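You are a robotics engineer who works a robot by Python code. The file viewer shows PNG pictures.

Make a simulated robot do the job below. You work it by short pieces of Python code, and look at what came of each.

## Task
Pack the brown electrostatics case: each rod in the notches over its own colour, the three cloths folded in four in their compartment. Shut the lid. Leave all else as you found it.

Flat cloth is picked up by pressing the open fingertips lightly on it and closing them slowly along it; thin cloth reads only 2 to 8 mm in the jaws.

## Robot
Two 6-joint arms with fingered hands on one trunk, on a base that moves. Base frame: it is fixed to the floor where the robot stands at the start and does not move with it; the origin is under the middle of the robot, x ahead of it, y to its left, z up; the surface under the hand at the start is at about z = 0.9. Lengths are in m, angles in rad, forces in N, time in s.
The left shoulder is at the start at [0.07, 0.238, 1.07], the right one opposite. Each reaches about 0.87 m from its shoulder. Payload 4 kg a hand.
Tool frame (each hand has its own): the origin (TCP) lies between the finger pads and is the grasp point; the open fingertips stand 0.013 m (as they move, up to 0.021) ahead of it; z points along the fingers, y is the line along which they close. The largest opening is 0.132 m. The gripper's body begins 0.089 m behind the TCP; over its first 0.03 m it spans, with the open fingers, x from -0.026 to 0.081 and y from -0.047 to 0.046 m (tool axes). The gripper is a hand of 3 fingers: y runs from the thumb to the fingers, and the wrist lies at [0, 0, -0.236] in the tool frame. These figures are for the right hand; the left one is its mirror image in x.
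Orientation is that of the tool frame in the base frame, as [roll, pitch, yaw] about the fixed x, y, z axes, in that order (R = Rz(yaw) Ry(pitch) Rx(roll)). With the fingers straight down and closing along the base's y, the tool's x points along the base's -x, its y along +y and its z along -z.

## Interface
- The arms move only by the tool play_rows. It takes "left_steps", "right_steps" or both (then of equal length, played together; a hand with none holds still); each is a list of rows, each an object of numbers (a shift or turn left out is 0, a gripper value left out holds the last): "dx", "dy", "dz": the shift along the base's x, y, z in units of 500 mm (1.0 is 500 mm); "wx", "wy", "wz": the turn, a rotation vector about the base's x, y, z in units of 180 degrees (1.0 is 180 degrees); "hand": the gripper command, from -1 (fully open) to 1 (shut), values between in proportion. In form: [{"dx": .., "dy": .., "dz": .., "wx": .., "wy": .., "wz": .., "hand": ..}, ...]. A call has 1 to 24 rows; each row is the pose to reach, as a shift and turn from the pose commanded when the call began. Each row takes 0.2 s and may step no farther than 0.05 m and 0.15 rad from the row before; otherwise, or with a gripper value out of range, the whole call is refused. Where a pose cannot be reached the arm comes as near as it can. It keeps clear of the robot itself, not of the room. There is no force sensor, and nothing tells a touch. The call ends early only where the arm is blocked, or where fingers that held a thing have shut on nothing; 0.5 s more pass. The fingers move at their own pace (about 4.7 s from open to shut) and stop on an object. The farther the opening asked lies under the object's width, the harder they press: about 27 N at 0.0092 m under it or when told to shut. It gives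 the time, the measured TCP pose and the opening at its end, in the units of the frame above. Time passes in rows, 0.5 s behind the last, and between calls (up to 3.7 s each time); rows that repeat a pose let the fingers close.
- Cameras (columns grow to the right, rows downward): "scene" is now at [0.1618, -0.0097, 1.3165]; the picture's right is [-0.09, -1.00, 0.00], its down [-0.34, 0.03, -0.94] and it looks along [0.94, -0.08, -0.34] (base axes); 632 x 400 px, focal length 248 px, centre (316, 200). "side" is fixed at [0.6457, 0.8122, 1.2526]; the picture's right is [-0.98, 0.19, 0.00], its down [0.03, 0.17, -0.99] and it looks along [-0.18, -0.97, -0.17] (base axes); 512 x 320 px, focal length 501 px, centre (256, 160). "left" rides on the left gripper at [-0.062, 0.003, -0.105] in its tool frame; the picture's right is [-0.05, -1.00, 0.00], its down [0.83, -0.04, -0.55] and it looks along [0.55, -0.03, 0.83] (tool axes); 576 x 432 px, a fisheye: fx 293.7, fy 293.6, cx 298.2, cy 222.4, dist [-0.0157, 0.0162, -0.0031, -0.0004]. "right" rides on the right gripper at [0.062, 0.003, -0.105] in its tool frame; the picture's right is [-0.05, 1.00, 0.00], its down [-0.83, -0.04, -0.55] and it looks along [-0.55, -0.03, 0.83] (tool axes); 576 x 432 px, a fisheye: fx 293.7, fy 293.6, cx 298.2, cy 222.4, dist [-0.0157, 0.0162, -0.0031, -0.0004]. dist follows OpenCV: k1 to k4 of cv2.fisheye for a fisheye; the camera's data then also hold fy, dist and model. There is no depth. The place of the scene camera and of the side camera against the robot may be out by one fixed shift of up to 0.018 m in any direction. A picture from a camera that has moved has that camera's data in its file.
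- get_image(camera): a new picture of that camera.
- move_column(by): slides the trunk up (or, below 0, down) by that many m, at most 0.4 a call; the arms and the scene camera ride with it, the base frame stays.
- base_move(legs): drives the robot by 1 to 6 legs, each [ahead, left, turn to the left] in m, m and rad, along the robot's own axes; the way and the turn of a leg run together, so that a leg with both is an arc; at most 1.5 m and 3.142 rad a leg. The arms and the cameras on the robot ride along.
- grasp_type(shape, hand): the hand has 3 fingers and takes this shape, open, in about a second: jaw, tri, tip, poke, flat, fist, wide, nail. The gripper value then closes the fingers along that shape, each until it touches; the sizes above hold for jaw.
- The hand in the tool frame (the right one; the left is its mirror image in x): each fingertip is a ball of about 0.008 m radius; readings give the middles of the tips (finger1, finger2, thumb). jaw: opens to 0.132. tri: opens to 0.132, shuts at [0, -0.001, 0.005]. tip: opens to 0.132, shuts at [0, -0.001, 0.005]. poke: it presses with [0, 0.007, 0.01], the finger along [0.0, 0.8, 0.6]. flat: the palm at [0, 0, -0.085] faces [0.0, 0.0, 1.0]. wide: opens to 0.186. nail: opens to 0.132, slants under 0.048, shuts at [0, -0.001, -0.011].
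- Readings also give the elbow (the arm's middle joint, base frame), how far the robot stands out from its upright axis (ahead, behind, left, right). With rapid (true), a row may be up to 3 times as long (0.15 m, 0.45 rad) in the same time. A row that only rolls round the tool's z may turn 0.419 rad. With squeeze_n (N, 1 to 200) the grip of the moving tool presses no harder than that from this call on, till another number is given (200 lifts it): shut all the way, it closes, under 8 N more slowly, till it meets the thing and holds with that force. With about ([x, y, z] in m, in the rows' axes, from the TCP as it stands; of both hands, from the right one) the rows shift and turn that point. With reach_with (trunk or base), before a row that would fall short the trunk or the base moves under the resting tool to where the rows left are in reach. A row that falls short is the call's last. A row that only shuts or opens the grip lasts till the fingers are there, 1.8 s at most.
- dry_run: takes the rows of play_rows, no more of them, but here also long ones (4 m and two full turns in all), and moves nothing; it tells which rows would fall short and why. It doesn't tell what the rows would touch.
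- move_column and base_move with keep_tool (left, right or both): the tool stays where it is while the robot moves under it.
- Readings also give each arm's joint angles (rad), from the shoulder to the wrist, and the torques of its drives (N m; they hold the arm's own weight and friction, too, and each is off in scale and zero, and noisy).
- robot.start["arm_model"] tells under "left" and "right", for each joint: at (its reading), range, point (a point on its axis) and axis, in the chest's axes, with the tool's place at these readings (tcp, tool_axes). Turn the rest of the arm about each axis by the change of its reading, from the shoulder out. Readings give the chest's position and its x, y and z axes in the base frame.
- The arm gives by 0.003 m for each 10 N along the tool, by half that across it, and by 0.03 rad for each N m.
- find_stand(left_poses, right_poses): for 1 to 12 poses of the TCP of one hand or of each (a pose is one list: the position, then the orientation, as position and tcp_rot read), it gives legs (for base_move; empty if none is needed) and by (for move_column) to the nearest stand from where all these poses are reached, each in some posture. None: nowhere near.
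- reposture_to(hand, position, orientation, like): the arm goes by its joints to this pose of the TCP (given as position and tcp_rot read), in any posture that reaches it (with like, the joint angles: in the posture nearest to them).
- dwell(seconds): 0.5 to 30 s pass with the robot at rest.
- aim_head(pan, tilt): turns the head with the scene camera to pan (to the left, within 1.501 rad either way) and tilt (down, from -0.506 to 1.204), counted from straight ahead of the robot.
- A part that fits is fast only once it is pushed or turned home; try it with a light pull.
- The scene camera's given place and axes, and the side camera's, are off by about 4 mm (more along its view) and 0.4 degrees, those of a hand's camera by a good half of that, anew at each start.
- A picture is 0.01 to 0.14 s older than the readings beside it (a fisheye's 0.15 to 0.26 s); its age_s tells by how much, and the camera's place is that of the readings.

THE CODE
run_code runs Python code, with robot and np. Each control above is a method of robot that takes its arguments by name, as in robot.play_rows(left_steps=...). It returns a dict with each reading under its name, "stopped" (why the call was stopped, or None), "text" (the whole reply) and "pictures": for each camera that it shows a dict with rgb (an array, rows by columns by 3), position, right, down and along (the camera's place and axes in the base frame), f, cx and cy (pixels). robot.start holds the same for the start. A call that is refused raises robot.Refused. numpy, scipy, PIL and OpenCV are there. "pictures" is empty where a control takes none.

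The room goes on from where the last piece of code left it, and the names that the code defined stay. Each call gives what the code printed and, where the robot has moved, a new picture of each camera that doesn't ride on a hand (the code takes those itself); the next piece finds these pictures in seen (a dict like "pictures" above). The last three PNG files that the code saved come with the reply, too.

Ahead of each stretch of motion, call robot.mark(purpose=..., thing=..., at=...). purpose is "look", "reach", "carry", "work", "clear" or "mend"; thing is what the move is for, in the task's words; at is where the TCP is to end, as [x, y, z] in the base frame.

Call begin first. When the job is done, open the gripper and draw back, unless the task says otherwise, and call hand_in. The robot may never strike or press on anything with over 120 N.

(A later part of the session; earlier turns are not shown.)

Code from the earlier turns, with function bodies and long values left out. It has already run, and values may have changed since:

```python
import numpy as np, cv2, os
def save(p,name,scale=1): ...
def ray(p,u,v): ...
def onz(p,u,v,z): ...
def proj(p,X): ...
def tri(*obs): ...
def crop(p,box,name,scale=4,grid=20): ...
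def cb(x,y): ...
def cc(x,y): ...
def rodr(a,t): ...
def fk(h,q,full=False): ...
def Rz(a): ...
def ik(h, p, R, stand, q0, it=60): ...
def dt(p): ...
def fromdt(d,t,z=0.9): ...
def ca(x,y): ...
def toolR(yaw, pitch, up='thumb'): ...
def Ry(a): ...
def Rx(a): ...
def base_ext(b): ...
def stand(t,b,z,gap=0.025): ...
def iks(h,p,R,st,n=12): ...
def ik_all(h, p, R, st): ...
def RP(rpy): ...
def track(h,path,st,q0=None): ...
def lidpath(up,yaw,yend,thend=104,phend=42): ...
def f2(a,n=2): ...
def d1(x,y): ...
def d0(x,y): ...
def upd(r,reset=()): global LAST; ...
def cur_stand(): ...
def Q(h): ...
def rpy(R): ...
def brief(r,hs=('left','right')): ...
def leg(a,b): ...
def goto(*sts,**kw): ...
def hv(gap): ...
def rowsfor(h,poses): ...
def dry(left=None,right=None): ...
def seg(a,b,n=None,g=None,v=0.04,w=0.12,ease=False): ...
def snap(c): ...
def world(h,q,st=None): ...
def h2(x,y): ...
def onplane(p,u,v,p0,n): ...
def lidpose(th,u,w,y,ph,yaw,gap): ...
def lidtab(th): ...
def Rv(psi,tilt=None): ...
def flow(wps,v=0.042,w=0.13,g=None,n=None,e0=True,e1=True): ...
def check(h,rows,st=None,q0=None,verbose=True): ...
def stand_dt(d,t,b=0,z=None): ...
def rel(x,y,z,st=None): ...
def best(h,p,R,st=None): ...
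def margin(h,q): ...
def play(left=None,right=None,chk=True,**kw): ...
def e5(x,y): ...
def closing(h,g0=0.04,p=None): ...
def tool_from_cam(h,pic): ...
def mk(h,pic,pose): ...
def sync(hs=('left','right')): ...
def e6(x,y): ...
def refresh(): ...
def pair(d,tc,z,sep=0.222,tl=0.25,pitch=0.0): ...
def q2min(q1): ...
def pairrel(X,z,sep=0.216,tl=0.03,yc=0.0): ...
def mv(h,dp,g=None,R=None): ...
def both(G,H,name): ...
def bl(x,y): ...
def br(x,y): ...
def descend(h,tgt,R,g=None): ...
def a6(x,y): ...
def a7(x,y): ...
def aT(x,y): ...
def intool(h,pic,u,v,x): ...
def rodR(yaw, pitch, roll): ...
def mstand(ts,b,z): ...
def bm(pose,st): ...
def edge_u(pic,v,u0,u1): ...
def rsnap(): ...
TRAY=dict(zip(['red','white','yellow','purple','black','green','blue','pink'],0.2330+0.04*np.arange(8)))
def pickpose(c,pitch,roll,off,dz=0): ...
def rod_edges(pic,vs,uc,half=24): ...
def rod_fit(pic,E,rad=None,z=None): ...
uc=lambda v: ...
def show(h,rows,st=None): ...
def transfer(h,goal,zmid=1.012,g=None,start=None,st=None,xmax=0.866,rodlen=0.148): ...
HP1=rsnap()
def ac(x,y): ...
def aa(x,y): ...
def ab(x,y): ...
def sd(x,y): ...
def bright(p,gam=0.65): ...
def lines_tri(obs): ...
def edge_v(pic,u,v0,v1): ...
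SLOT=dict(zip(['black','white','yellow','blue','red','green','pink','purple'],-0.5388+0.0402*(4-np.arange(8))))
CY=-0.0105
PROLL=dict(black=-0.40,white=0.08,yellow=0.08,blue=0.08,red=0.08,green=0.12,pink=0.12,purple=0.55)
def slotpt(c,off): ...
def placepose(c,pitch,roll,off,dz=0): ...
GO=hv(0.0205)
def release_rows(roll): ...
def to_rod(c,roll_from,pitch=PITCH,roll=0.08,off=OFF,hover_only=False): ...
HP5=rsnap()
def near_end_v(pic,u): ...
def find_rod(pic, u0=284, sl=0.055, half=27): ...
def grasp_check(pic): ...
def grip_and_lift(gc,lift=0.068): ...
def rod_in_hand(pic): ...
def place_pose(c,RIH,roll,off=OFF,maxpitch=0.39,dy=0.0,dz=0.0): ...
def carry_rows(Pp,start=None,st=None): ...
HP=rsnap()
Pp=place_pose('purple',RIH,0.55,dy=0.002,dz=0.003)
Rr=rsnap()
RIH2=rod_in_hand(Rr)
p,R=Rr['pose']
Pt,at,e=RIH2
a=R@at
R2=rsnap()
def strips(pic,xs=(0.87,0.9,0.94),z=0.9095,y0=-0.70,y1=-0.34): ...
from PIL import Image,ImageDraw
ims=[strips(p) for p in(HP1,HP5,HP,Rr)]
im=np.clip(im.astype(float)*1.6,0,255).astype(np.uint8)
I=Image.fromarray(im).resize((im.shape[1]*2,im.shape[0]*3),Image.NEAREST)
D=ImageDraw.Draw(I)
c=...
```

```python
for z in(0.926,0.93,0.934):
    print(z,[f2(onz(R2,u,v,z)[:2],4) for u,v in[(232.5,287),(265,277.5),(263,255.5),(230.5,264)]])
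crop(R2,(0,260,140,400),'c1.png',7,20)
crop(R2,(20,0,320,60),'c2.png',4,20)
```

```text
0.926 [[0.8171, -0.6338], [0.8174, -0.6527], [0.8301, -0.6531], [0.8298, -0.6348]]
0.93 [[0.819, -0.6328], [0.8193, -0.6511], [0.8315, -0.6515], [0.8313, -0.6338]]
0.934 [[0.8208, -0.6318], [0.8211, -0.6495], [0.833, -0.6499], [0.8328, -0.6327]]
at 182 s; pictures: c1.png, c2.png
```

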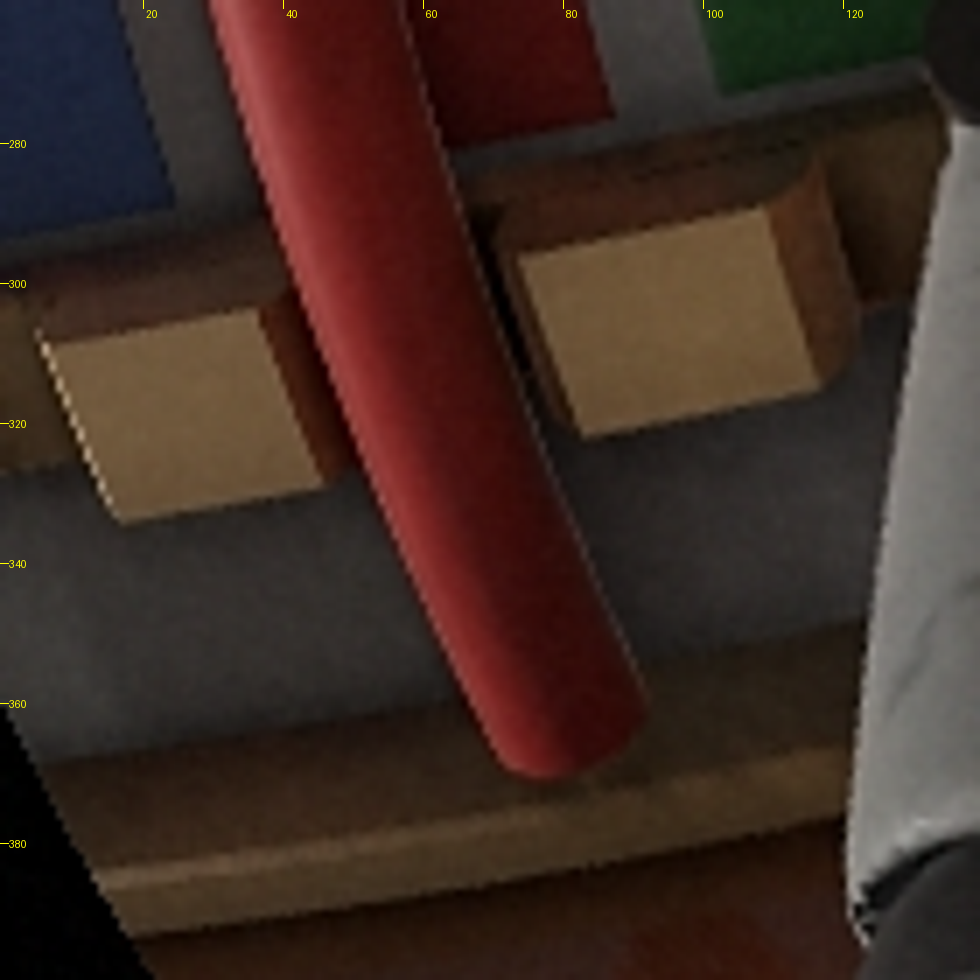

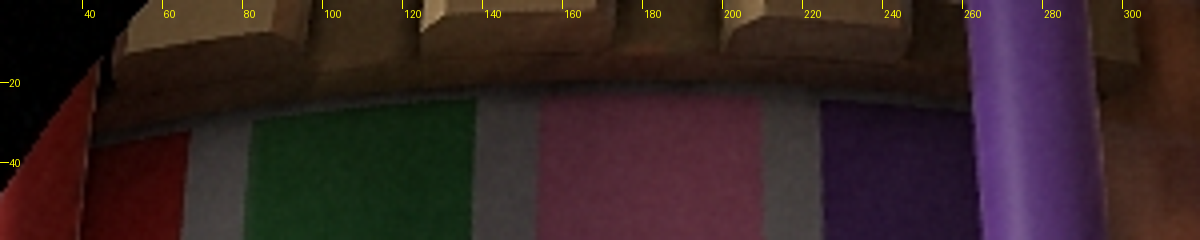

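```python
Pp=(Pp[0]+[-0.0005,-0.0035,0],Pp[1])
r=play(right=[(Pp[0]+[0,0,dz],Pp[1],None) for dz in(0.014,0.006,0.001,0)]);brief(r,['right'])
Rr=rsnap();save(Rr,'r.png',2)
RIH2=rod_in_hand(Rr)
p,R=Rr['pose'];Pt,at,e=RIH2
c=p+R@Pt;a=R@at;print(c,a,c-a*e, c+a*(0.218-e))
```

```text
right 4 rows, margin 0.31 (3, [0.47, 1.09, 0.61, 0.5, -0.97, 1.28]) max step 0.06 end [0.47, 1.09, 0.61, 0.5, -0.97, 1.28]
t 183.3 stopped: None stand [0.12, -0.007, 0.449, 1.28]
  right [0.8587, -0.6595, 0.9328] dt [0.619, -0.287] err [-0.0003, -0.0002, 0.0002] rot 0.003 gap 0.0078 q [0.45, 1.1, 0.63, 0.51, -0.97, 1.29] tq [5.2, 13.3, 4.3, -0.5, 0.6, 0.0]
rod in hand y -0.0006 pitch 0.366 yaw -0.034 end v 346.2 e 0.0662 depth -0.0013
[ 0.8591 -0.6605  0.9317] [ 1.     -0.0003 -0.009 ] [ 0.7929 -0.6604  0.9323] [ 1.0109 -0.6605  0.9304]
at 183 s; pictures: scene, side, r.png
```

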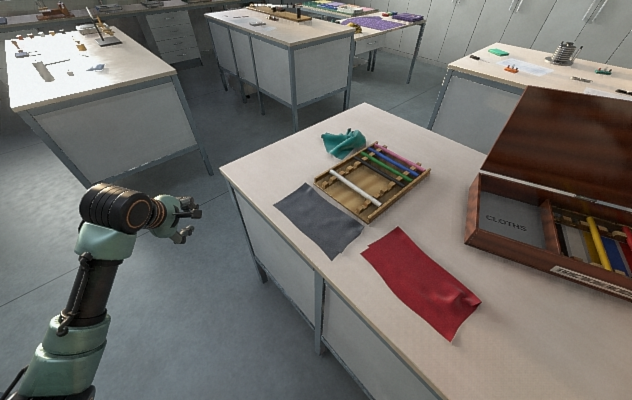

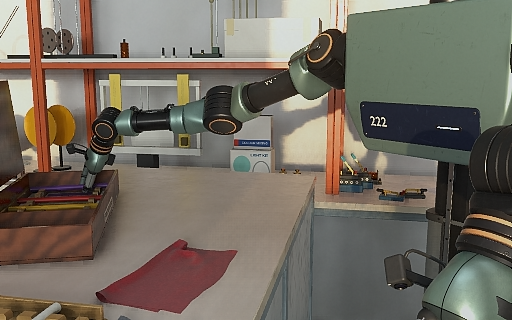

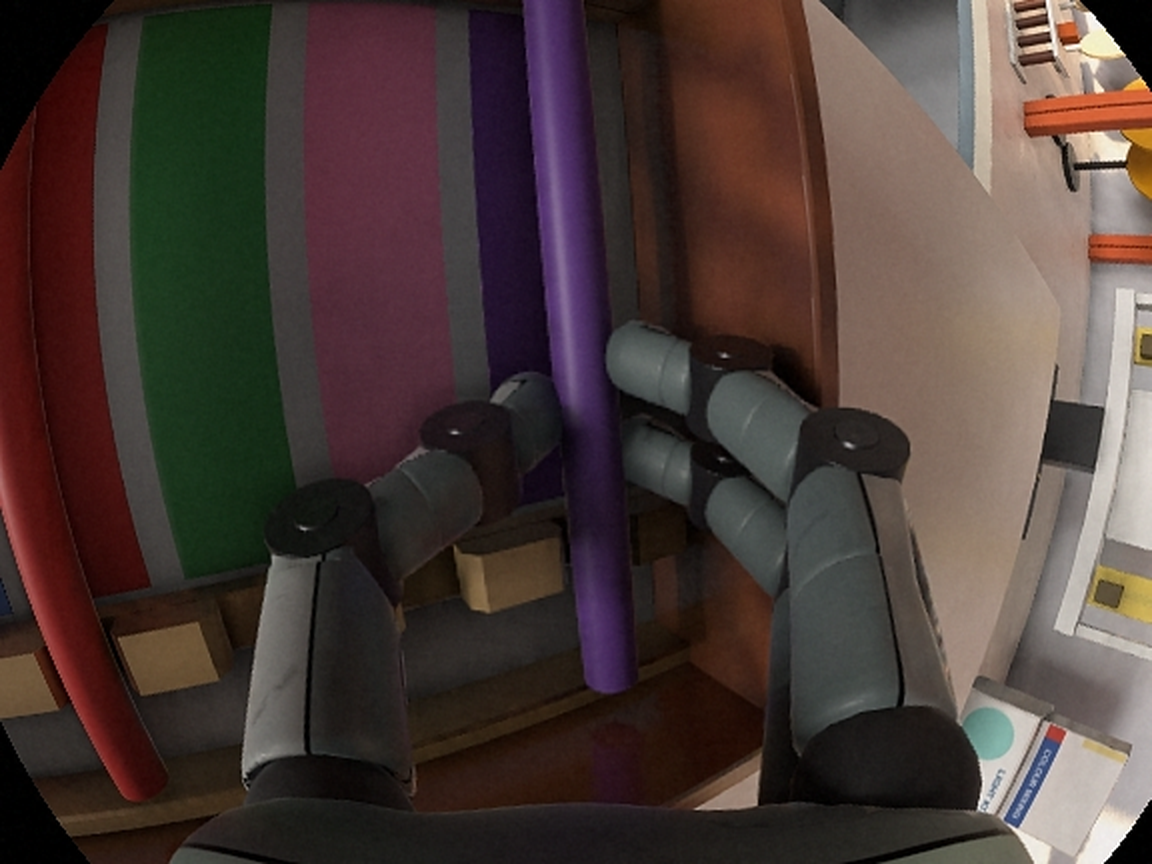

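```python
TRAY0=dict(TRAY)
for c in TRAY: TRAY[c]=TRAY0[c]+0.0025
for ts,b in[(-0.06,0.85),(-0.03,0.85),(0,0.85),(0,0.8),(0.02,0.8),(0.04,0.8),(0.04,0.75),(0.06,0.75),(0.08,0.75),(0.1,0.75),(0.1,0.7),(0.14,0.7),(0.14,0.75)]:
    st=mstand(ts,b,1.28);o=[]
    for c in['black','white','green','blue','pink']:
        o.append('%s %.2f/%.2f/%.2f'%(c,bm(pickpose(c,0.33,0.08,0.038),st),bm(pickpose(c,0.33,0.2,0.038),st),bm(placepose(c,0.37,PROLL[c],0.038),st)))
    print(ts,b,f2(st,3),' | '.join(o))
```

```text
-0.06 0.85 [0.125, -0.003, 0.463, 1.28] black -1.00/0.08/0.37 | white 0.21/0.15/0.38 | green -1.00/-1.00/0.36 | blue -1.00/-1.00/0.32 | pink -1.00/-1.00/-1.00
-0.03 0.85 [0.137, 0.025, 0.463, 1.28] black 0.15/0.42/0.30 | white 0.23/0.16/0.26 | green -1.00/-1.00/0.24 | blue -1.00/-1.00/0.26 | pink -1.00/-1.00/-1.00
0 0.85 [0.148, 0.053, 0.463, 1.28] black 0.45/0.44/0.24 | white 0.25/0.18/0.06 | green -1.00/0.30/-0.07 | blue -1.00/-1.00/0.20 | pink -1.00/-1.00/-1.00
0 0.8 [0.151, 0.063, 0.413, 1.28] black 0.39/0.40/0.37 | white 0.20/0.13/0.32 | green -1.00/0.22/-1.00 | blue -1.00/-1.00/0.35 | pink -1.00/-1.00/-1.00
0.02 0.8 [0.159, 0.082, 0.413, 1.28] black 0.46/0.42/0.35 | white 0.22/0.15/0.25 | green -0.03/0.40/-1.00 | blue -1.00/-1.00/0.33 | pink -1.00/-1.00/-1.00
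0.04 0.8 [0.166, 0.1, 0.413, 1.28] black 0.46/0.44/0.33 | white 0.23/0.18/0.18 | green 0.27/0.50/-1.00 | blue -1.00/-0.07/0.32 | pink -1.00/-1.00/-1.00
0.04 0.75 [0.17, 0.111, 0.363, 1.28] black 0.44/0.39/0.43 | white 0.20/0.13/0.35 | green 0.17/0.46/-1.00 | blue -1.00/-1.00/0.40 | pink -1.00/-1.00/-1.00
0.06 0.75 [0.177, 0.129, 0.363, 1.28] black 0.43/0.42/0.41 | white 0.21/0.15/0.31 | green 0.35/0.48/-1.00 | blue -1.00/0.14/0.31 | pink -1.00/-1.00/-1.00
0.08 0.75 [0.185, 0.148, 0.363, 1.28] black 0.39/0.43/0.32 | white 0.19/0.18/0.27 | green 0.48/0.51/-1.00 | blue -1.00/0.33/0.19 | pink -1.00/-1.00/-1.00
0.1 0.75 [0.192, 0.166, 0.363, 1.28] black 0.37/0.41/0.20 | white 0.17/-1.00/0.25 | green 0.47/0.50/-1.00 | blue 0.07/0.45/-1.00 | pink -1.00/-1.00/-1.00
0.1 0.7 [0.196, 0.176, 0.313, 1.28] black 0.37/0.41/0.04 | white 0.16/0.17/0.38 | green 0.48/0.49/-1.00 | blue -1.00/0.38/-1.00 | pink -1.00/-1.00/-1.00
0.14 0.7 [0.211, 0.213, 0.313, 1.28] black 0.32/0.37/-1.00 | white 0.14/-1.00/0.35 | green 0.41/0.45/-1.00 | blue 0.30/0.56/-1.00 | pink -1.00/-0.02/-1.00
0.14 0.75 [0.207, 0.203, 0.363, 1.28] black 0.32/0.38/-1.00 | white 0.15/-1.00/0.22 | green 0.40/0.45/-1.00 | blue 0.38/0.55/-1.00 | pink -1.00/0.18/-1.00
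at 183 s; pictures: none, as the robot has not moved
```

```python
for ts,b in[(-0.03,0.85),(-0.02,0.85),(-0.01,0.85),(-0.02,0.82),(-0.01,0.83),(-0.02,0.88),(-0.01,0.88),(0,0.88)]:
  for z in(1.28,1.26):
    st=mstand(ts,b,z);o=[]
    for c in['black','white','green']:
        o.append('%s %.2f/%.2f/%.2f/%.2f'%(c,bm(pickpose(c,0.33,0.08,0.038),st),bm(pickpose(c,0.33,0.25,0.038),st),bm(placepose(c,0.37,PROLL[c],0.038),st),bm(placepose(c,0.37,PROLL[c]+0.12,0.038),st)))
    print(ts,b,f2(st,3),' | '.join(o))
```

```text
-0.03 0.85 [0.137, 0.025, 0.463, 1.28] black 0.15/0.40/0.30/0.26 | white 0.23/0.13/0.26/0.31 | green -1.00/0.06/0.24/0.34
-0.03 0.85 [0.137, 0.025, 0.463, 1.26] black 0.23/0.40/0.23/0.18 | white 0.23/0.14/0.18/0.25 | green -1.00/0.17/0.30/0.29
-0.02 0.85 [0.14, 0.034, 0.463, 1.28] black 0.27/0.40/0.28/0.23 | white 0.23/0.14/0.21/0.27 | green -1.00/0.22/0.18/0.33
-0.02 0.85 [0.14, 0.034, 0.463, 1.26] black 0.33/0.41/0.20/0.13 | white 0.24/0.14/0.09/0.18 | green -1.00/0.29/0.25/0.28
-0.01 0.85 [0.144, 0.043, 0.463, 1.28] black 0.37/0.41/0.26/0.20 | white 0.24/0.14/0.15/0.21 | green -1.00/0.32/0.10/0.33
-0.01 0.85 [0.144, 0.043, 0.463, 1.26] black 0.42/0.42/0.17/0.05 | white 0.25/0.15/-1.00/0.08 | green -1.00/0.38/0.19/0.28
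-0.02 0.82 [0.142, 0.041, 0.433, 1.28] black 0.22/0.38/0.36/0.33 | white 0.21/0.11/0.32/0.36 | green -1.00/0.16/0.08/0.36
-0.02 0.82 [0.142, 0.041, 0.433, 1.26] black 0.29/0.38/0.30/0.27 | white 0.21/0.11/0.26/0.31 | green -1.00/0.24/0.18/0.35
-0.01 0.83 [0.145, 0.048, 0.443, 1.28] black 0.34/0.39/0.31/0.27 | white 0.22/0.12/0.25/0.29 | green -1.00/0.29/0.00/0.34
-0.01 0.83 [0.145, 0.048, 0.443, 1.26] black 0.39/0.40/0.25/0.20 | white 0.23/0.13/0.16/0.22 | green -1.00/0.35/0.14/0.33
-0.02 0.88 [0.139, 0.027, 0.493, 1.28] black 0.32/0.43/0.17/0.02 | white 0.26/0.16/-1.00/0.10 | green -1.00/0.27/0.25/0.26
-0.02 0.88 [0.139, 0.027, 0.493, 1.26] black 0.37/0.43/-1.00/-1.00 | white 0.27/0.17/-1.00/-1.00 | green -1.00/0.33/0.27/0.20
-0.01 0.88 [0.142, 0.037, 0.493, 1.28] black 0.41/0.44/0.13/-1.00 | white 0.27/0.17/-1.00/-1.00 | green -1.00/0.36/0.19/0.26
-0.01 0.88 [0.142, 0.037, 0.493, 1.26] black 0.45/0.44/-1.00/-1.00 | white 0.26/0.18/-1.00/-1.00 | green -1.00/0.42/0.26/0.19
0 0.88 [0.146, 0.046, 0.493, 1.28] black 0.48/0.44/0.10/-1.00 | white 0.28/0.18/-1.00/-1.00 | green -1.00/0.44/0.11/0.26
0 0.88 [0.146, 0.046, 0.493, 1.26] black 0.49/0.45/-1.00/-1.00 | white 0.24/0.19/-1.00/-1.00 | green -0.01/0.49/0.20/0.19
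at 183 s; pictures: none, as the robot has not moved
```

```python
rows=release_rows(0.55);top=rows[-1][0]+[0,0.003,0.022];rows+=[(top,rows[-1][1],GO)]
robot.mark(purpose='clear',thing='purple rod',at=[float(x) for x in top])
r=play(right=rows);brief(r,['right'])
Rr=rsnap();save(Rr,'r.png',2)
```

```text
right 6 rows, margin 0.31 (0, [0.47, 1.09, 0.61, 0.5, -0.97, 1.28]) max step 0.09 end [0.32, 1.23, 0.87, 0.63, -1.15, 1.39]
t 185.8 stopped: None stand [0.119, -0.006, 0.449, 1.28]
  right [0.8585, -0.6444, 1.0001] dt [0.6131, -0.2731] err [-0.0005, -0.0006, 0.0005] rot 0.002 gap 0.0197 q [0.31, 1.24, 0.88, 0.65, -1.14, 1.4] tq [5.2, 14.1, 2.8, -0.5, 0.4, -0.0]
at 186 s; pictures: scene, side, r.png
```

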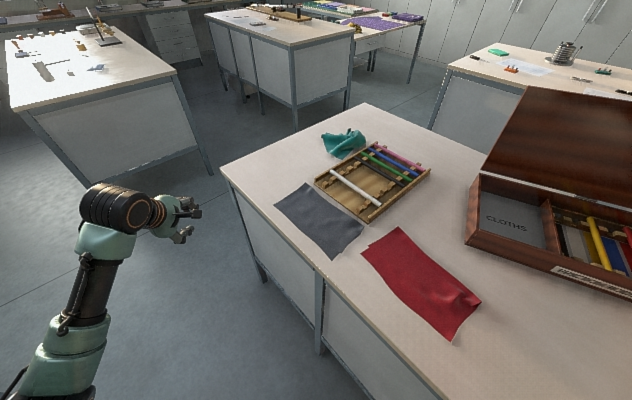

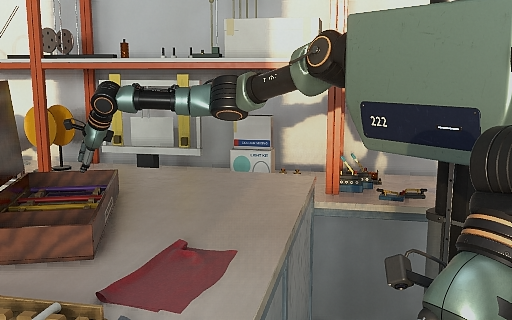

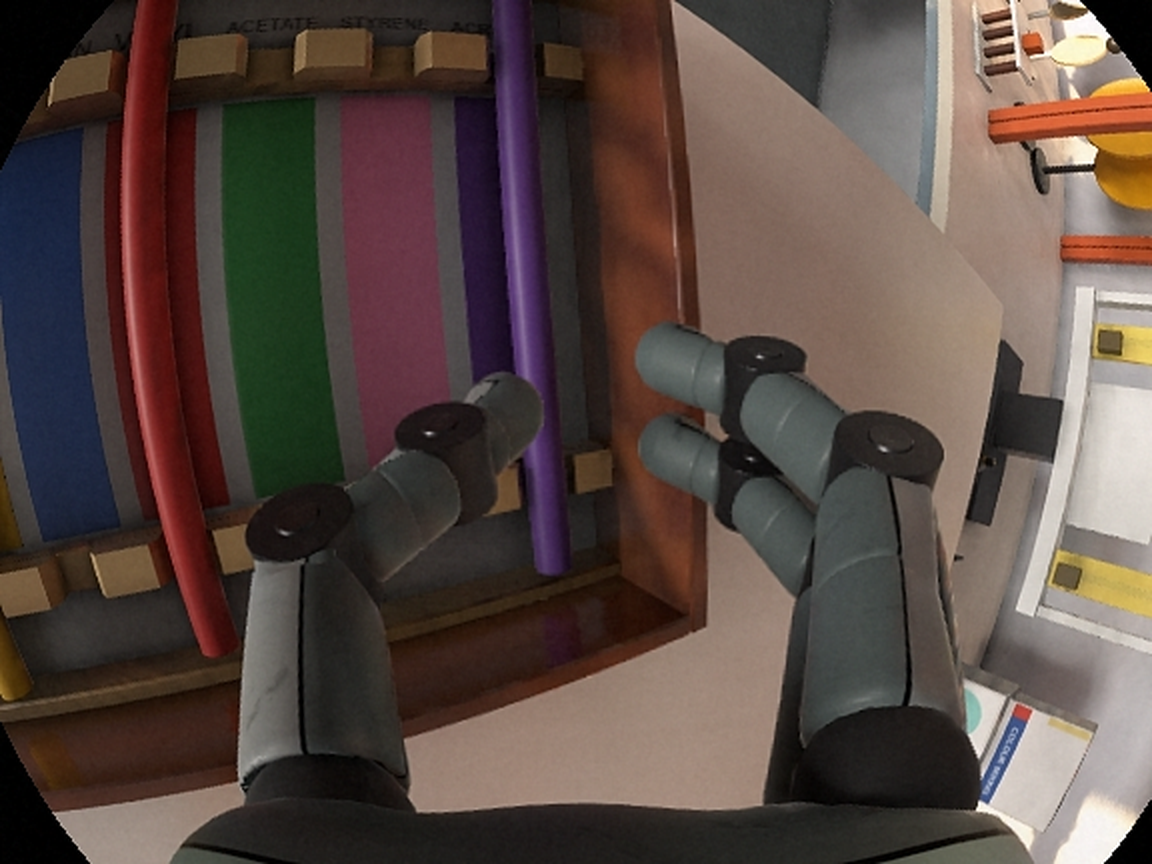

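```python
PUR=Rr
stA=mstand(-0.015,0.836,1.28);print(stA)
def reach_rod(c,roll=0.08,pitch=0.33,off=0.038):
    G=pickpose(c,pitch,roll,off)
    rows=transfer('right',(G[0]+[0,0,0.045],G[1]),1.005,GO,xmax=0.9)
    rows+=[(G[0]+[0,0,dz],G[1],GO) for dz in(0.027,0.013,0.004,0)]
    return rows,G
G=pickpose('black',0.33,0.12,0.038)
robot.mark(purpose='reach',thing='black rod',at=[float(x) for x in G[0]])
r=goto(stA);brief(r,['right']);sync()
rows,G=reach_rod('black',0.12)
r=play(right=rows);brief(r,['right'])
Rr=rsnap();gc=grasp_check(Rr);print(gc);save(Rr,'r.png',2)
```

```text
(np.float64(0.14315585515935914), np.float64(0.04172571804179067), np.float64(0.449364427723891), 1.28)
t 187.3 stopped: None stand [0.144, 0.044, 0.45, 1.28]
  right [0.8833, -0.5936, 0.9999] dt [0.6169, -0.2167] err [0.0, 0.0, 0.0] rot 0.0 gap 0.0196 q [0.31, 1.24, 0.88, 0.65, -1.14, 1.4] tq [4.5, 14.8, 2.8, -0.5, 0.5, 0.0]
left sync shift [0.0017, 0.0014, 0.0002] 0.002
right sync shift [-0.0001, -0.001, 0.0001] 0.0024
right 21 rows, margin 0.36 (0, [0.36, 1.21, 0.89, 0.63, -1.17, 1.34]) max step 0.11 end [1.0, 0.12, 0.71, 0.23, -1.41, 0.72]
t 192.5 stopped: None stand [0.144, 0.045, 0.449, 1.28]
  right [0.9331, 0.1179, 0.9283] dt [0.3948, 0.461] err [-0.0003, -0.0004, -0.0002] rot 0.007 gap 0.0196 q [0.99, 0.12, 0.74, 0.23, -1.41, 0.73] tq [13.3, 1.4, 7.4, 0.3, 0.2, -0.0]
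{'dd': 0.0027026476627473876, 'e': 0.06597548852718797, 'v': 340.9937438964844, 'n': 49, 'line': [0.054, 288.995]}
at 193 s; pictures: scene, side, r.png
```

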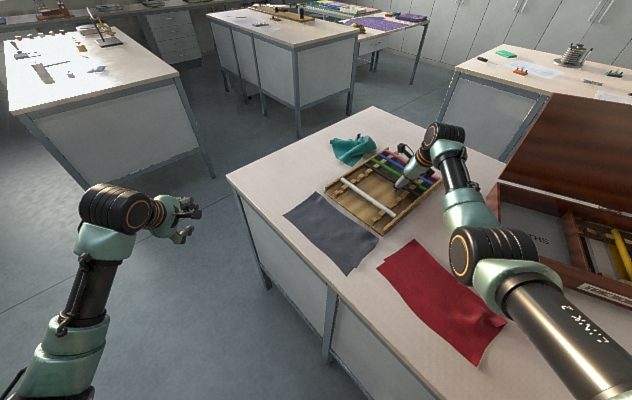

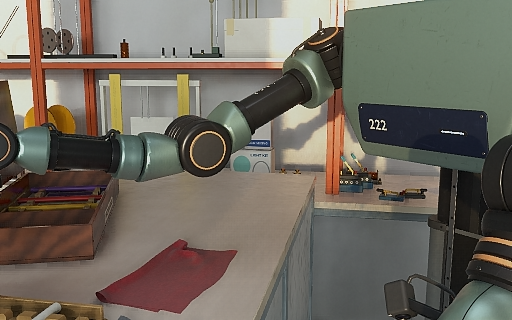

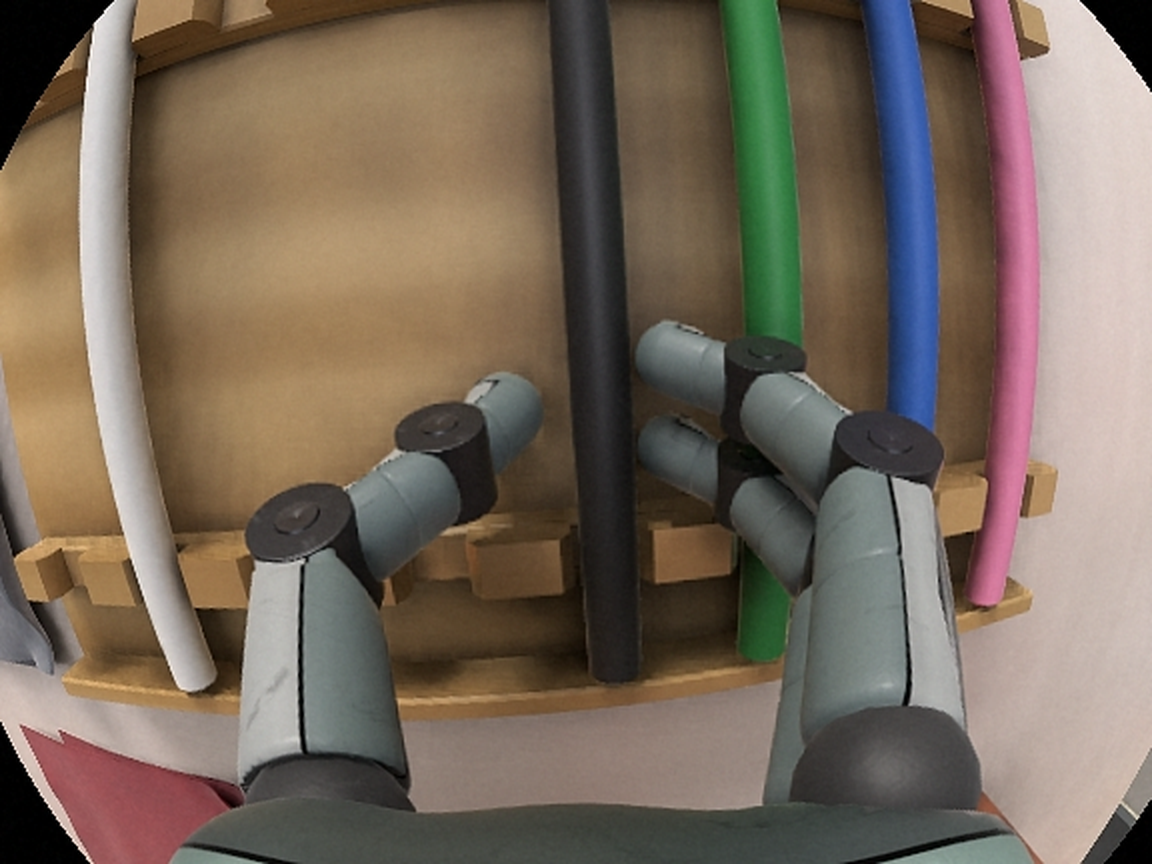

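```python
from scipy.ndimage import map_coordinates,gaussian_filter1d
def strip_edges(pic,names,z=0.9075,xs=np.arange(0.90,0.95,0.004)):
    out={}
    for c in names:
        e=[]
        for s in(-1,1):
            ys=SLOT[c]+s*0.0157+np.arange(-0.0062,0.0063,0.0002);prof=np.zeros((len(ys),3))
            for x in xs:
                uv=np.array([proj(pic,np.array([x,y+CY*(x-0.9),z]))[:2] for y in ys])
                for k in range(3): prof[:,k]+=map_coordinates(pic['rgb'][:,:,k].astype(float),[uv[:,1],uv[:,0]],order=1)
            g=np.linalg.norm(gaussian_filter1d(prof/len(xs),2,axis=0,order=1),axis=1)
            e.append(round(float(ys[g.argmax()]-SLOT[c]-s*0.0157)*1000,1))
        out[c]=e
    return out
for nm,p in[('HP1',HP1),('HP5',HP5),('HP',HP),('PUR',PUR)]:
    print(nm,round(p['position'][1],3),strip_edges(p,['black','white','blue','green','pink']))
robot.mark(purpose='carry',thing='black rod',at=[float(x) for x in slotpt('black',0.038)])
HL=grip_and_lift(gc);RIH=rod_in_hand(HL)
Pp=place_pose('black',RIH,-0.40,dy=-0.002,dz=0.004);print(Pp[0])
rows=carry_rows(Pp);check('right',rows)
for x in rows: print(f2(x[0],3),f2(x[1][:,2],2))
```

```text
HP1 -0.527 {'black': [0.2, 0.6], 'white': [0.2, 0.6], 'blue': [-0.4, -0.2], 'green': [-1.0, -1.0], 'pink': [-1.2, -1.2]}
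HP5 -0.532 {'black': [-0.6, -0.0], 'white': [-0.8, -0.4], 'blue': [-1.6, -1.4], 'green': [-2.4, -2.2], 'pink': [-2.6, 5.8]}
HP -0.454 {'black': [-0.2, -0.2], 'white': [0.0, -0.0], 'blue': [0.4, 0.2], 'green': [0.8, 0.8], 'pink': [1.0, 1.6]}
PUR -0.587 {'black': [-6.2, -6.2], 'white': [-6.2, -6.2], 'blue': [-4.6, -4.6], 'green': [-5.8, 3.2], 'pink': [-5.8, 2.4]}
gap 0.0095
right 4 rows, margin 0.4 (0, [1.01, 0.12, 0.7, 0.23, -1.41, 0.72]) max step 0.06 end [1.06, 0.13, 0.81, 0.23, -1.57, 0.75]
t 195.3 stopped: None stand [0.144, 0.045, 0.449, 1.28]
  right [0.9349, 0.1172, 0.996] dt [0.3967, 0.4611] err [-0.0005, -0.0002, -0.0005] rot 0.006 gap 0.0095 q [1.05, 0.13, 0.83, 0.23, -1.57, 0.75] tq [13.9, 0.8, 7.7, 0.3, 0.3, 0.0]
rod in hand y 0.0005 pitch 0.371 yaw -0.009 end v 343.9 e 0.0644 depth -0.0031
[ 0.8624 -0.3802  0.9338]
Traceback (most recent call last):
  File "code99", line 20, in <module>
    rows=carry_rows(Pp);check('right',rows)
  File "code84", line 10, in carry_rows
    rows=transfer('right',(Pp[0]+[0,0,0.06],Pp[1]),start=start,st=st)
  File "code72", line 5, in transfer
    qa,qb=pick(p0,R0),pick(p1,R1);W=[(p0,R0)]
                      ~~~~^^^^^^^
  File "code72", line 4, in <lambda>
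    pick=lambda p,R:min([q for q in ik_all(h,p,R,st) if q[5]<0 and q[1]<np.pi/2],key=lambda q:abs(q[4]))
                    ~~~^^^^^^^^^^^^^^^^^^^^^^^^^^^^^^^^^^^^^^^^^^^^^^^^^^^^^^^^^^^^^^^^^^^^^^^^^^^^^^^^^
ValueError: min() iterable argument is empty
at 195 s; pictures: scene, side
```

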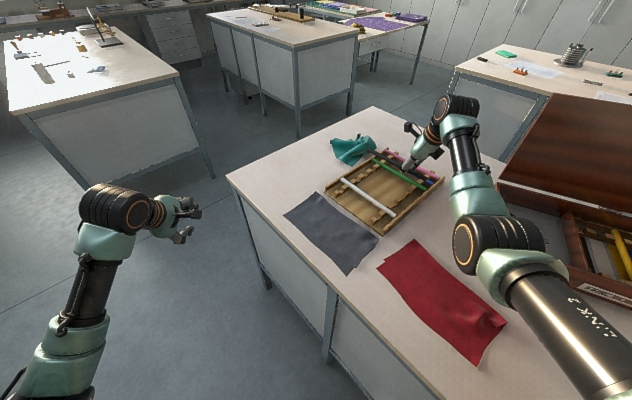

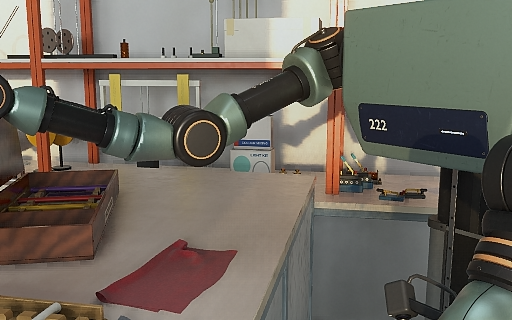

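```python
st=cur_stand()
for roll in(-0.4,-0.3,-0.2,0):
  P_=place_pose('black',RIH,roll,dy=-0.002,dz=0.004)
  for dz in(0,0.02,0.04,0.06,0.08):
    print(roll,dz,[ (f2(q,2),round(margin('right',q),2),round(world('right',q,st)[2][2][2],3)) for q in ik_all('right',P_[0]+[0,0,dz],P_[1],st) if q[5]<0 or q[1]<np.pi/2])
```

```text
-0.4 0 [([-0.02, 1.3, 0.0, 1.01, -1.34, 1.09, -1.72], np.float64(0.27), np.float64(1.193)), ([-0.02, 1.3, 0.0, 1.01, 1.8, -1.09, 1.42], np.float64(0.27), np.float64(1.193))]
-0.4 0.02 [([-0.08, 1.37, 0.0, 1.04, -1.25, 1.07, -1.71], np.float64(0.2), np.float64(1.214)), ([-0.08, 1.37, 0.0, 1.04, 1.89, -1.07, 1.44], np.float64(0.2), np.float64(1.214)), ([-0.75, 1.77, 0.0, 1.04, 2.77, -0.79, 1.11], np.float64(0.09), np.float64(1.306))]
-0.4 0.04 [([-0.19, 1.47, 0.0, 1.07, -1.11, 1.02, -1.71], np.float64(0.1), np.float64(1.243)), ([-0.19, 1.47, 0.0, 1.07, 2.03, -1.02, 1.43], np.float64(0.1), np.float64(1.243)), ([-0.53, 1.67, 0.0, 1.07, 2.46, -0.87, 1.28], np.float64(0.1), np.float64(1.293))]
-0.4 0.06 []
-0.4 0.08 []
-0.3 0 [([-0.08, 1.34, 0.0, 1.1, -1.41, 1.03, -1.62], np.float64(0.23), np.float64(1.205)), ([-0.08, 1.34, 0.0, 1.1, 1.73, -1.03, 1.52], np.float64(0.23), np.float64(1.205)), ([-0.8, 1.8, 0.0, 1.1, 2.69, -0.67, 1.17], np.float64(0.18), np.float64(1.31))]
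-0.3 0.02 [([-0.17, 1.43, 0.0, 1.13, -1.3, 0.99, -1.62], np.float64(0.14), np.float64(1.232)), ([-0.17, 1.43, 0.0, 1.13, 1.84, -0.99, 1.53], np.float64(0.14), np.float64(1.232)), ([-0.6, 1.71, 0.0, 1.13, 2.39, -0.76, 1.34], np.float64(0.14), np.float64(1.3))]
-0.3 0.04 []
-0.3 0.06 []
-0.3 0.08 []
-0.2 0 [([-0.12, 1.37, 0.0, 1.19, -1.53, 1.0, -1.52], np.float64(0.2), np.float64(1.213)), ([-0.12, 1.37, 0.0, 1.19, 1.61, -1.0, 1.62], np.float64(0.2), np.float64(1.213)), ([-0.7, 1.77, 0.0, 1.19, 2.35, -0.64, 1.41], np.float64(0.2), np.float64(1.31))]
-0.2 0.02 [([-0.24, 1.49, 0.0, 1.21, -1.38, 0.93, -1.51], np.float64(0.08), np.float64(1.248)), ([-0.24, 1.49, 0.0, 1.21, 1.76, -0.93, 1.63], np.float64(0.08), np.float64(1.248)), ([-0.47, 1.65, 0.0, 1.21, 2.04, -0.78, 1.56], np.float64(0.08), np.float64(1.29))]
-0.2 0.04 []
-0.2 0.06 []
-0.2 0.08 []
0 0 [([-0.09, 1.35, 0.0, 1.32, -1.86, 1.06, -1.32], np.float64(0.23), np.float64(1.206)), ([-0.09, 1.35, 0.0, 1.32, 1.28, -1.06, 1.82], np.float64(0.23), np.float64(1.206)), ([-0.66, 1.8, 0.0, 1.32, 1.86, -0.62, 1.82], np.float64(0.23), np.float64(1.319))]
0 0.02 [([-0.16, 1.44, 0.0, 1.34, -1.76, 1.02, -1.3], np.float64(0.13), np.float64(1.236)), ([-0.16, 1.44, 0.0, 1.34, 1.38, -1.02, 1.85], np.float64(0.13), np.float64(1.236)), ([-0.48, 1.7, 0.0, 1.34, 1.7, -0.77, 1.86], np.float64(0.13), np.float64(1.302))]
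0 0.04 []
0 0.06 []
0 0.08 []
at 195 s; pictures: none, as the robot has not moved
```

```python
def placem(c,st,roll=None,hov=0.055):
    roll=PROLL[c] if roll is None else roll
    P_=placepose(c,0.37,roll,0.038);m=[bm(P_,st),bm((P_[0]+[0,0,hov],P_[1]),st)]
    for y in np.arange(-0.2,P_[0][1],-0.05):
        m.append(bm((np.array([0.866,y,0.99]),P_[1]),st))
    return min(m)
def pickm(c,st,rolls=(0.08,0.16,0.25)):
    return max((min(bm(pickpose(c,0.33,r_,0.038),st),bm(pickpose(c,0.33,r_,0.038,0.068),st)),r_) for r_ in rolls)
print('now',[(c,round(placem(c,cur_stand()),2)) for c in['black','white','green','blue']])
for z in(1.28,1.32):
  for ts in(-0.06,-0.015,0.02,0.05,0.08):
    for b in(0.836,0.78,0.72,0.66):
        st=mstand(ts,b,z)
        print(z,ts,b,' | '.join('%s %.2f/%.2f'%(c,pickm(c,st)[0],placem(c,st,{'green':0.25,'blue':0.2}.get(c))) for c in['black','white','green','blue']))
```

```text
now [('black', -1), ('white', -1), ('green', -1), ('blue', -1)]
1.28 -0.06 0.836 black 0.22/0.27 | white 0.20/0.22 | green -1.00/0.16 | blue -1.00/0.17
1.28 -0.06 0.78 black 0.10/0.43 | white 0.15/0.22 | green -1.00/0.17 | blue -1.00/0.18
1.28 -0.06 0.72 black -1.00/0.49 | white 0.10/0.22 | green -1.00/0.19 | blue -1.00/0.19
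1.28 -0.06 0.66 black -1.00/0.45 | white 0.05/0.22 | green -1.00/0.21 | blue -1.00/0.21
1.28 -0.015 0.836 black 0.43/-1.00 | white 0.18/-1.00 | green 0.25/-1.00 | blue -1.00/-1.00
1.28 -0.015 0.78 black 0.39/0.32 | white 0.17/0.25 | green 0.14/0.17 | blue -1.00/0.19
1.28 -0.015 0.72 black 0.32/0.47 | white 0.12/0.23 | green -1.00/0.15 | blue -1.00/0.19
1.28 -0.015 0.66 black 0.26/0.50 | white 0.07/0.23 | green -1.00/-1.00 | blue -1.00/0.19
1.28 0.02 0.836 black 0.38/-1.00 | white 0.16/-1.00 | green 0.48/-1.00 | blue 0.00/-1.00
1.28 0.02 0.78 black 0.38/0.20 | white 0.13/0.14 | green 0.45/0.05 | blue -1.00/0.18
1.28 0.02 0.72 black 0.38/0.41 | white 0.11/0.27 | green 0.39/-1.00 | blue -1.00/0.21
1.28 0.02 0.66 black 0.36/0.41 | white 0.09/0.25 | green 0.31/-1.00 | blue -1.00/0.20
1.28 0.05 0.836 black 0.33/-1.00 | white 0.12/-1.00 | green 0.42/-1.00 | blue 0.36/-1.00
1.28 0.05 0.78 black 0.34/-1.00 | white 0.13/-1.00 | green 0.43/-1.00 | blue 0.27/-1.00
1.28 0.05 0.72 black 0.35/0.33 | white 0.09/0.30 | green 0.43/-1.00 | blue 0.14/0.25
1.28 0.05 0.66 black 0.34/0.30 | white 0.07/0.29 | green 0.38/-1.00 | blue -1.00/0.23
1.28 0.08 0.836 black 0.29/-1.00 | white 0.05/-1.00 | green 0.37/-1.00 | blue 0.48/-1.00
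1.28 0.08 0.78 black 0.29/-1.00 | white 0.05/-1.00 | green 0.38/-1.00 | blue 0.47/-1.00
1.28 0.08 0.72 black 0.30/0.23 | white 0.09/0.20 | green 0.39/-1.00 | blue 0.40/0.21
1.28 0.08 0.66 black 0.31/0.12 | white 0.06/0.35 | green 0.41/-1.00 | blue 0.30/0.27
1.32 -0.06 0.836 black -1.00/0.36 | white 0.19/0.32 | green -1.00/0.25 | blue -1.00/0.26
1.32 -0.06 0.78 black -1.00/0.49 | white 0.15/0.31 | green -1.00/0.26 | blue -1.00/0.27
1.32 -0.06 0.72 black -1.00/0.54 | white 0.10/0.31 | green -1.00/0.17 | blue -1.00/0.28
1.32 -0.06 0.66 black -1.00/0.46 | white 0.05/0.32 | green -1.00/-1.00 | blue -1.00/0.30
1.32 -0.015 0.836 black 0.39/0.24 | white 0.22/0.18 | green -0.02/0.22 | blue -1.00/0.20
1.32 -0.015 0.78 black 0.35/0.40 | white 0.17/0.34 | green -1.00/0.07 | blue -1.00/0.28
1.32 -0.015 0.72 black 0.30/0.46 | white 0.12/0.33 | green -1.00/-1.00 | blue -1.00/0.28
1.32 -0.015 0.66 black 0.26/0.37 | white 0.07/0.32 | green -1.00/-1.00 | blue -1.00/0.29
1.32 0.02 0.836 black 0.44/-1.00 | white 0.20/-1.00 | green 0.42/-1.00 | blue -1.00/-1.00
1.32 0.02 0.78 black 0.41/0.32 | white 0.19/0.27 | green 0.34/-1.00 | blue -1.00/0.29
1.32 0.02 0.72 black 0.36/0.37 | white 0.14/0.36 | green 0.25/-1.00 | blue -1.00/0.30
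1.32 0.02 0.66 black 0.32/0.26 | white 0.09/0.34 | green 0.12/-1.00 | blue -1.00/0.30
1.32 0.05 0.836 black 0.42/-1.00 | white 0.18/-1.00 | green 0.51/-1.00 | blue 0.20/-1.00
1.32 0.05 0.78 black 0.40/0.22 | white 0.18/0.16 | green 0.47/-1.00 | blue 0.04/0.18
1.32 0.05 0.72 black 0.39/0.25 | white 0.15/0.38 | green 0.42/-1.00 | blue -1.00/0.34
1.32 0.05 0.66 black 0.37/0.08 | white 0.12/0.38 | green 0.38/-1.00 | blue -1.00/0.28
1.32 0.08 0.836 black 0.38/-1.00 | white 0.19/-1.00 | green 0.46/-1.00 | blue 0.43/-1.00
1.32 0.08 0.78 black 0.38/-1.00 | white 0.18/-1.00 | green 0.47/-1.00 | blue 0.35/-1.00
1.32 0.08 0.72 black 0.38/-0.02 | white 0.15/0.31 | green 0.46/-1.00 | blue 0.25/0.25
1.32 0.08 0.66 black 0.37/-1.00 | white 0.11/0.43 | green 0.41/-1.00 | blue 0.11/0.08
at 195 s; pictures: none, as the robot has not moved
```

```python
stA=mstand(-0.008,0.78,1.28);print(stA,[(c,f2(np.array(pickm(c,stA)),2),round(placem(c,stA,{'green':0.25}.get(c)),2)) for c in['black','white','green']])
robot.mark(purpose='carry',thing='black rod',at=[float(x) for x in Pp[0]])
r=goto(stA);sync();brief(r,['right'])
HL=rsnap();RIH=rod_in_hand(HL)
Pp=place_pose('black',RIH,-0.40,dy=-0.002,dz=0.004);print(Pp[0])
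rows=carry_rows(Pp);check('right',rows)
for x in rows: print(f2(x[0],3),f2(x[1][:,2],2))
```

```text
(np.float64(0.14946731325197335), np.float64(0.060039492192074384), np.float64(0.3933644277238911), 1.28) [('black', [0.4, 0.16], np.float64(0.3)), ('white', [0.16, 0.08], np.float64(0.26)), ('green', [0.23, 0.25], np.float64(0.17))]
left sync shift [0.0016, 0.0015, 0.0002] 0.0025
right sync shift [0.0001, -0.0006, 0.0001] 0.0029
t 196.7 stopped: None stand [0.151, 0.06, 0.392, 1.28]
  right [0.9445, 0.0872, 0.9957] dt [0.4172, 0.4363] err [0.0, 0.0, 0.0] rot 0.0 gap 0.0095 q [1.05, 0.13, 0.84, 0.23, -1.57, 0.75] tq [13.7, 1.0, 7.6, 0.3, 0.2, 0.0]
rod in hand y 0.0004 pitch 0.379 yaw -0.010 end v 344.0 e 0.0642 depth -0.0030
[ 0.8624 -0.3803  0.9337]
right 19 rows, margin 0.26 (12, [0.14, 1.31, 1.06, 1.71, -1.23, 1.49]) max step 0.18 end [0.19, 1.18, 0.97, 1.6, -1.2, 1.41]
[0.95, 0.066, 1.0] [0.25, 0.25, -0.94]
[0.953, 0.027, 1.006] [0.25, 0.26, -0.93]
[0.946, -0.016, 1.009] [0.26, 0.28, -0.93]
[0.925, -0.054, 1.011] [0.26, 0.29, -0.92]
[0.905, -0.093, 1.012] [0.27, 0.3, -0.92]
[0.894, -0.136, 1.012] [0.28, 0.31, -0.91]
[0.885, -0.179, 1.012] [0.29, 0.32, -0.9]
[0.877, -0.222, 1.012] [0.3, 0.33, -0.89]
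[0.87, -0.265, 1.012] [0.32, 0.34, -0.88]
[0.867, -0.304, 1.012] [0.34, 0.35, -0.87]
[0.867, -0.332, 1.011] [0.36, 0.35, -0.87]
[0.867, -0.362, 1.006] [0.37, 0.35, -0.86]
[0.862, -0.38, 0.994] [0.38, 0.35, -0.86]
[0.862, -0.38, 0.976] [0.38, 0.35, -0.86]
[0.862, -0.38, 0.959] [0.38, 0.35, -0.86]
[0.862, -0.38, 0.947] [0.38, 0.35, -0.86]
[0.862, -0.38, 0.939] [0.38, 0.35, -0.86]
[0.862, -0.38, 0.935] [0.38, 0.35, -0.86]
[0.862, -0.38, 0.934] [0.38, 0.35, -0.86]
at 197 s; pictures: scene, side
```

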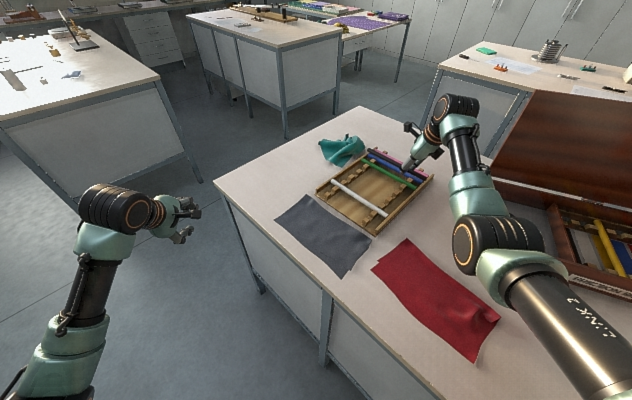

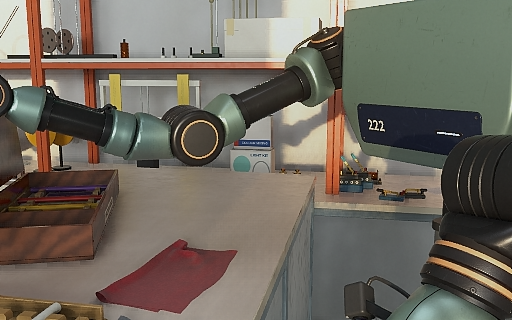

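```python
r=play(right=rows[:-4]);brief(r,['right'])
Rr=rsnap();save(Rr,'r.png',2)
def hover_info(pic,names):
    print(round(pic['position'][1],3),strip_edges(pic,names))
    Pt,at,e=rod_in_hand(pic);p,R=pic['pose'];c=p+R@Pt;a=R@at;print('near',f2(c-a*e,4),'far',f2(c+a*(0.218-e),4))
hover_info(Rr,['white','blue'])
```

```text
right 15 rows, margin 0.26 (12, [0.14, 1.31, 1.06, 1.71, -1.23, 1.49]) max step 0.18 end [0.17, 1.24, 1.01, 1.64, -1.21, 1.45]
t 200.4 stopped: None stand [0.15, 0.058, 0.392, 1.28]
  right [0.8617, -0.381, 0.9582] dt [0.5168, -0.028] err [-0.0007, -0.0007, -0.0005] rot 0.005 gap 0.0095 q [0.15, 1.24, 1.03, 1.65, -1.2, 1.46] tq [5.5, 13.9, 2.5, 0.5, 0.2, 0.0]
-0.433 {'white': [0.6, 0.8], 'blue': [0.6, 0.8]}
rod in hand y 0.0003 pitch 0.299 yaw 0.005 end v 344.2 e 0.0679 depth -0.0039
near [0.7947, -0.3776, 0.9522] far [1.0118, -0.3902, 0.9678]
at 200 s; pictures: scene, side, r.png
```

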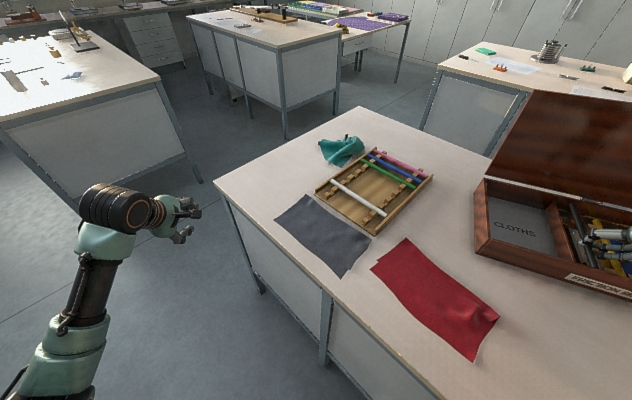

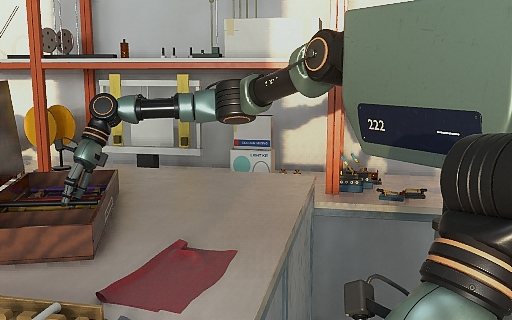

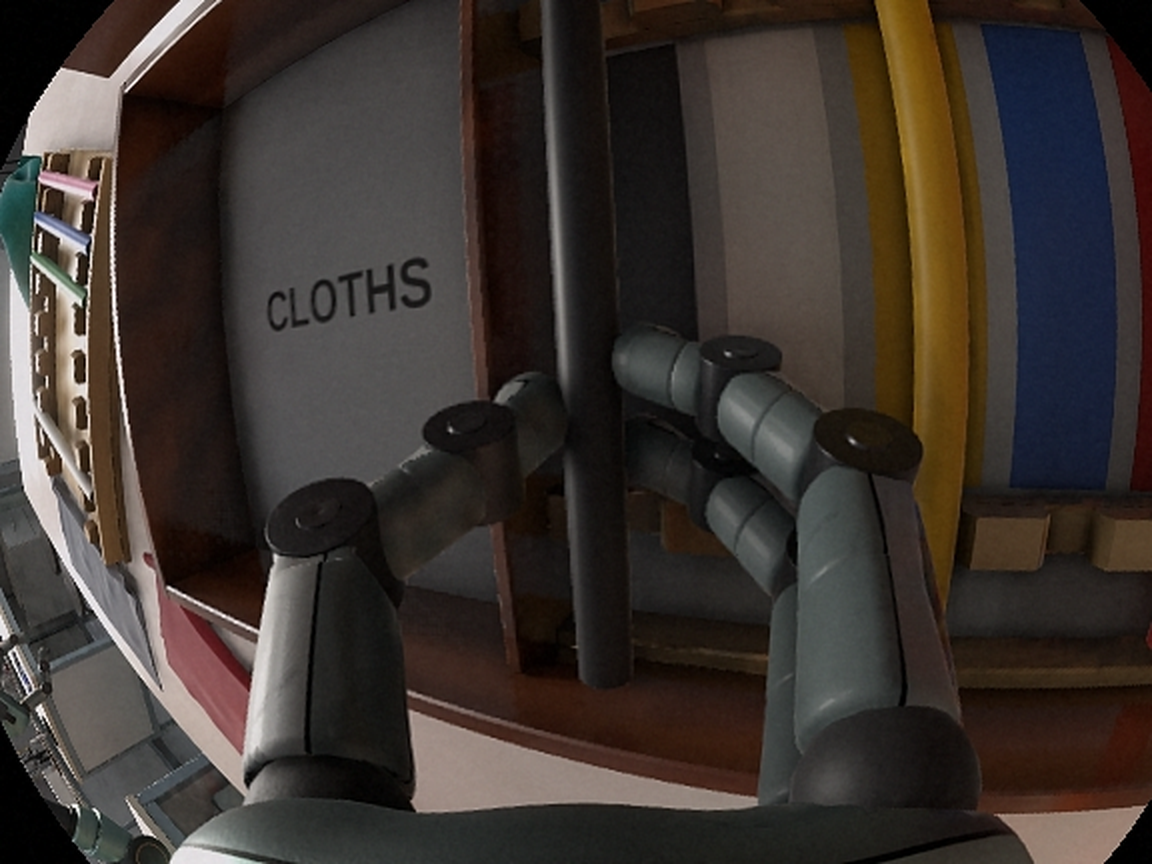

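```python
a=HL['rgb'][:,240:350].astype(float);b=Rr['rgb'][:,240:350].astype(float)
g=lambda x,k:np.clip(255*(x*k/255)**0.7,0,255).astype(np.uint8)
Image.fromarray(np.hstack([g(a,1),g(b,2.2)])[:370]).resize((660,1110),Image.BICUBIC).save('c1.png')
p,R=Rr['pose'];Pt,at,e=RIH;c=p+R@Pt;a=R@at;print('near',f2(c-a*e,4),'far',f2(c+a*(0.218-e),4))
print(f2(onz(Rr,1150/2,640/2,0.9316),4))
```

```text
near [0.798, -0.3808, 0.9567] far [1.016, -0.3838, 0.9576]
[0.7999, -0.5264, 0.9316]
at 200 s; pictures: c1.png
```

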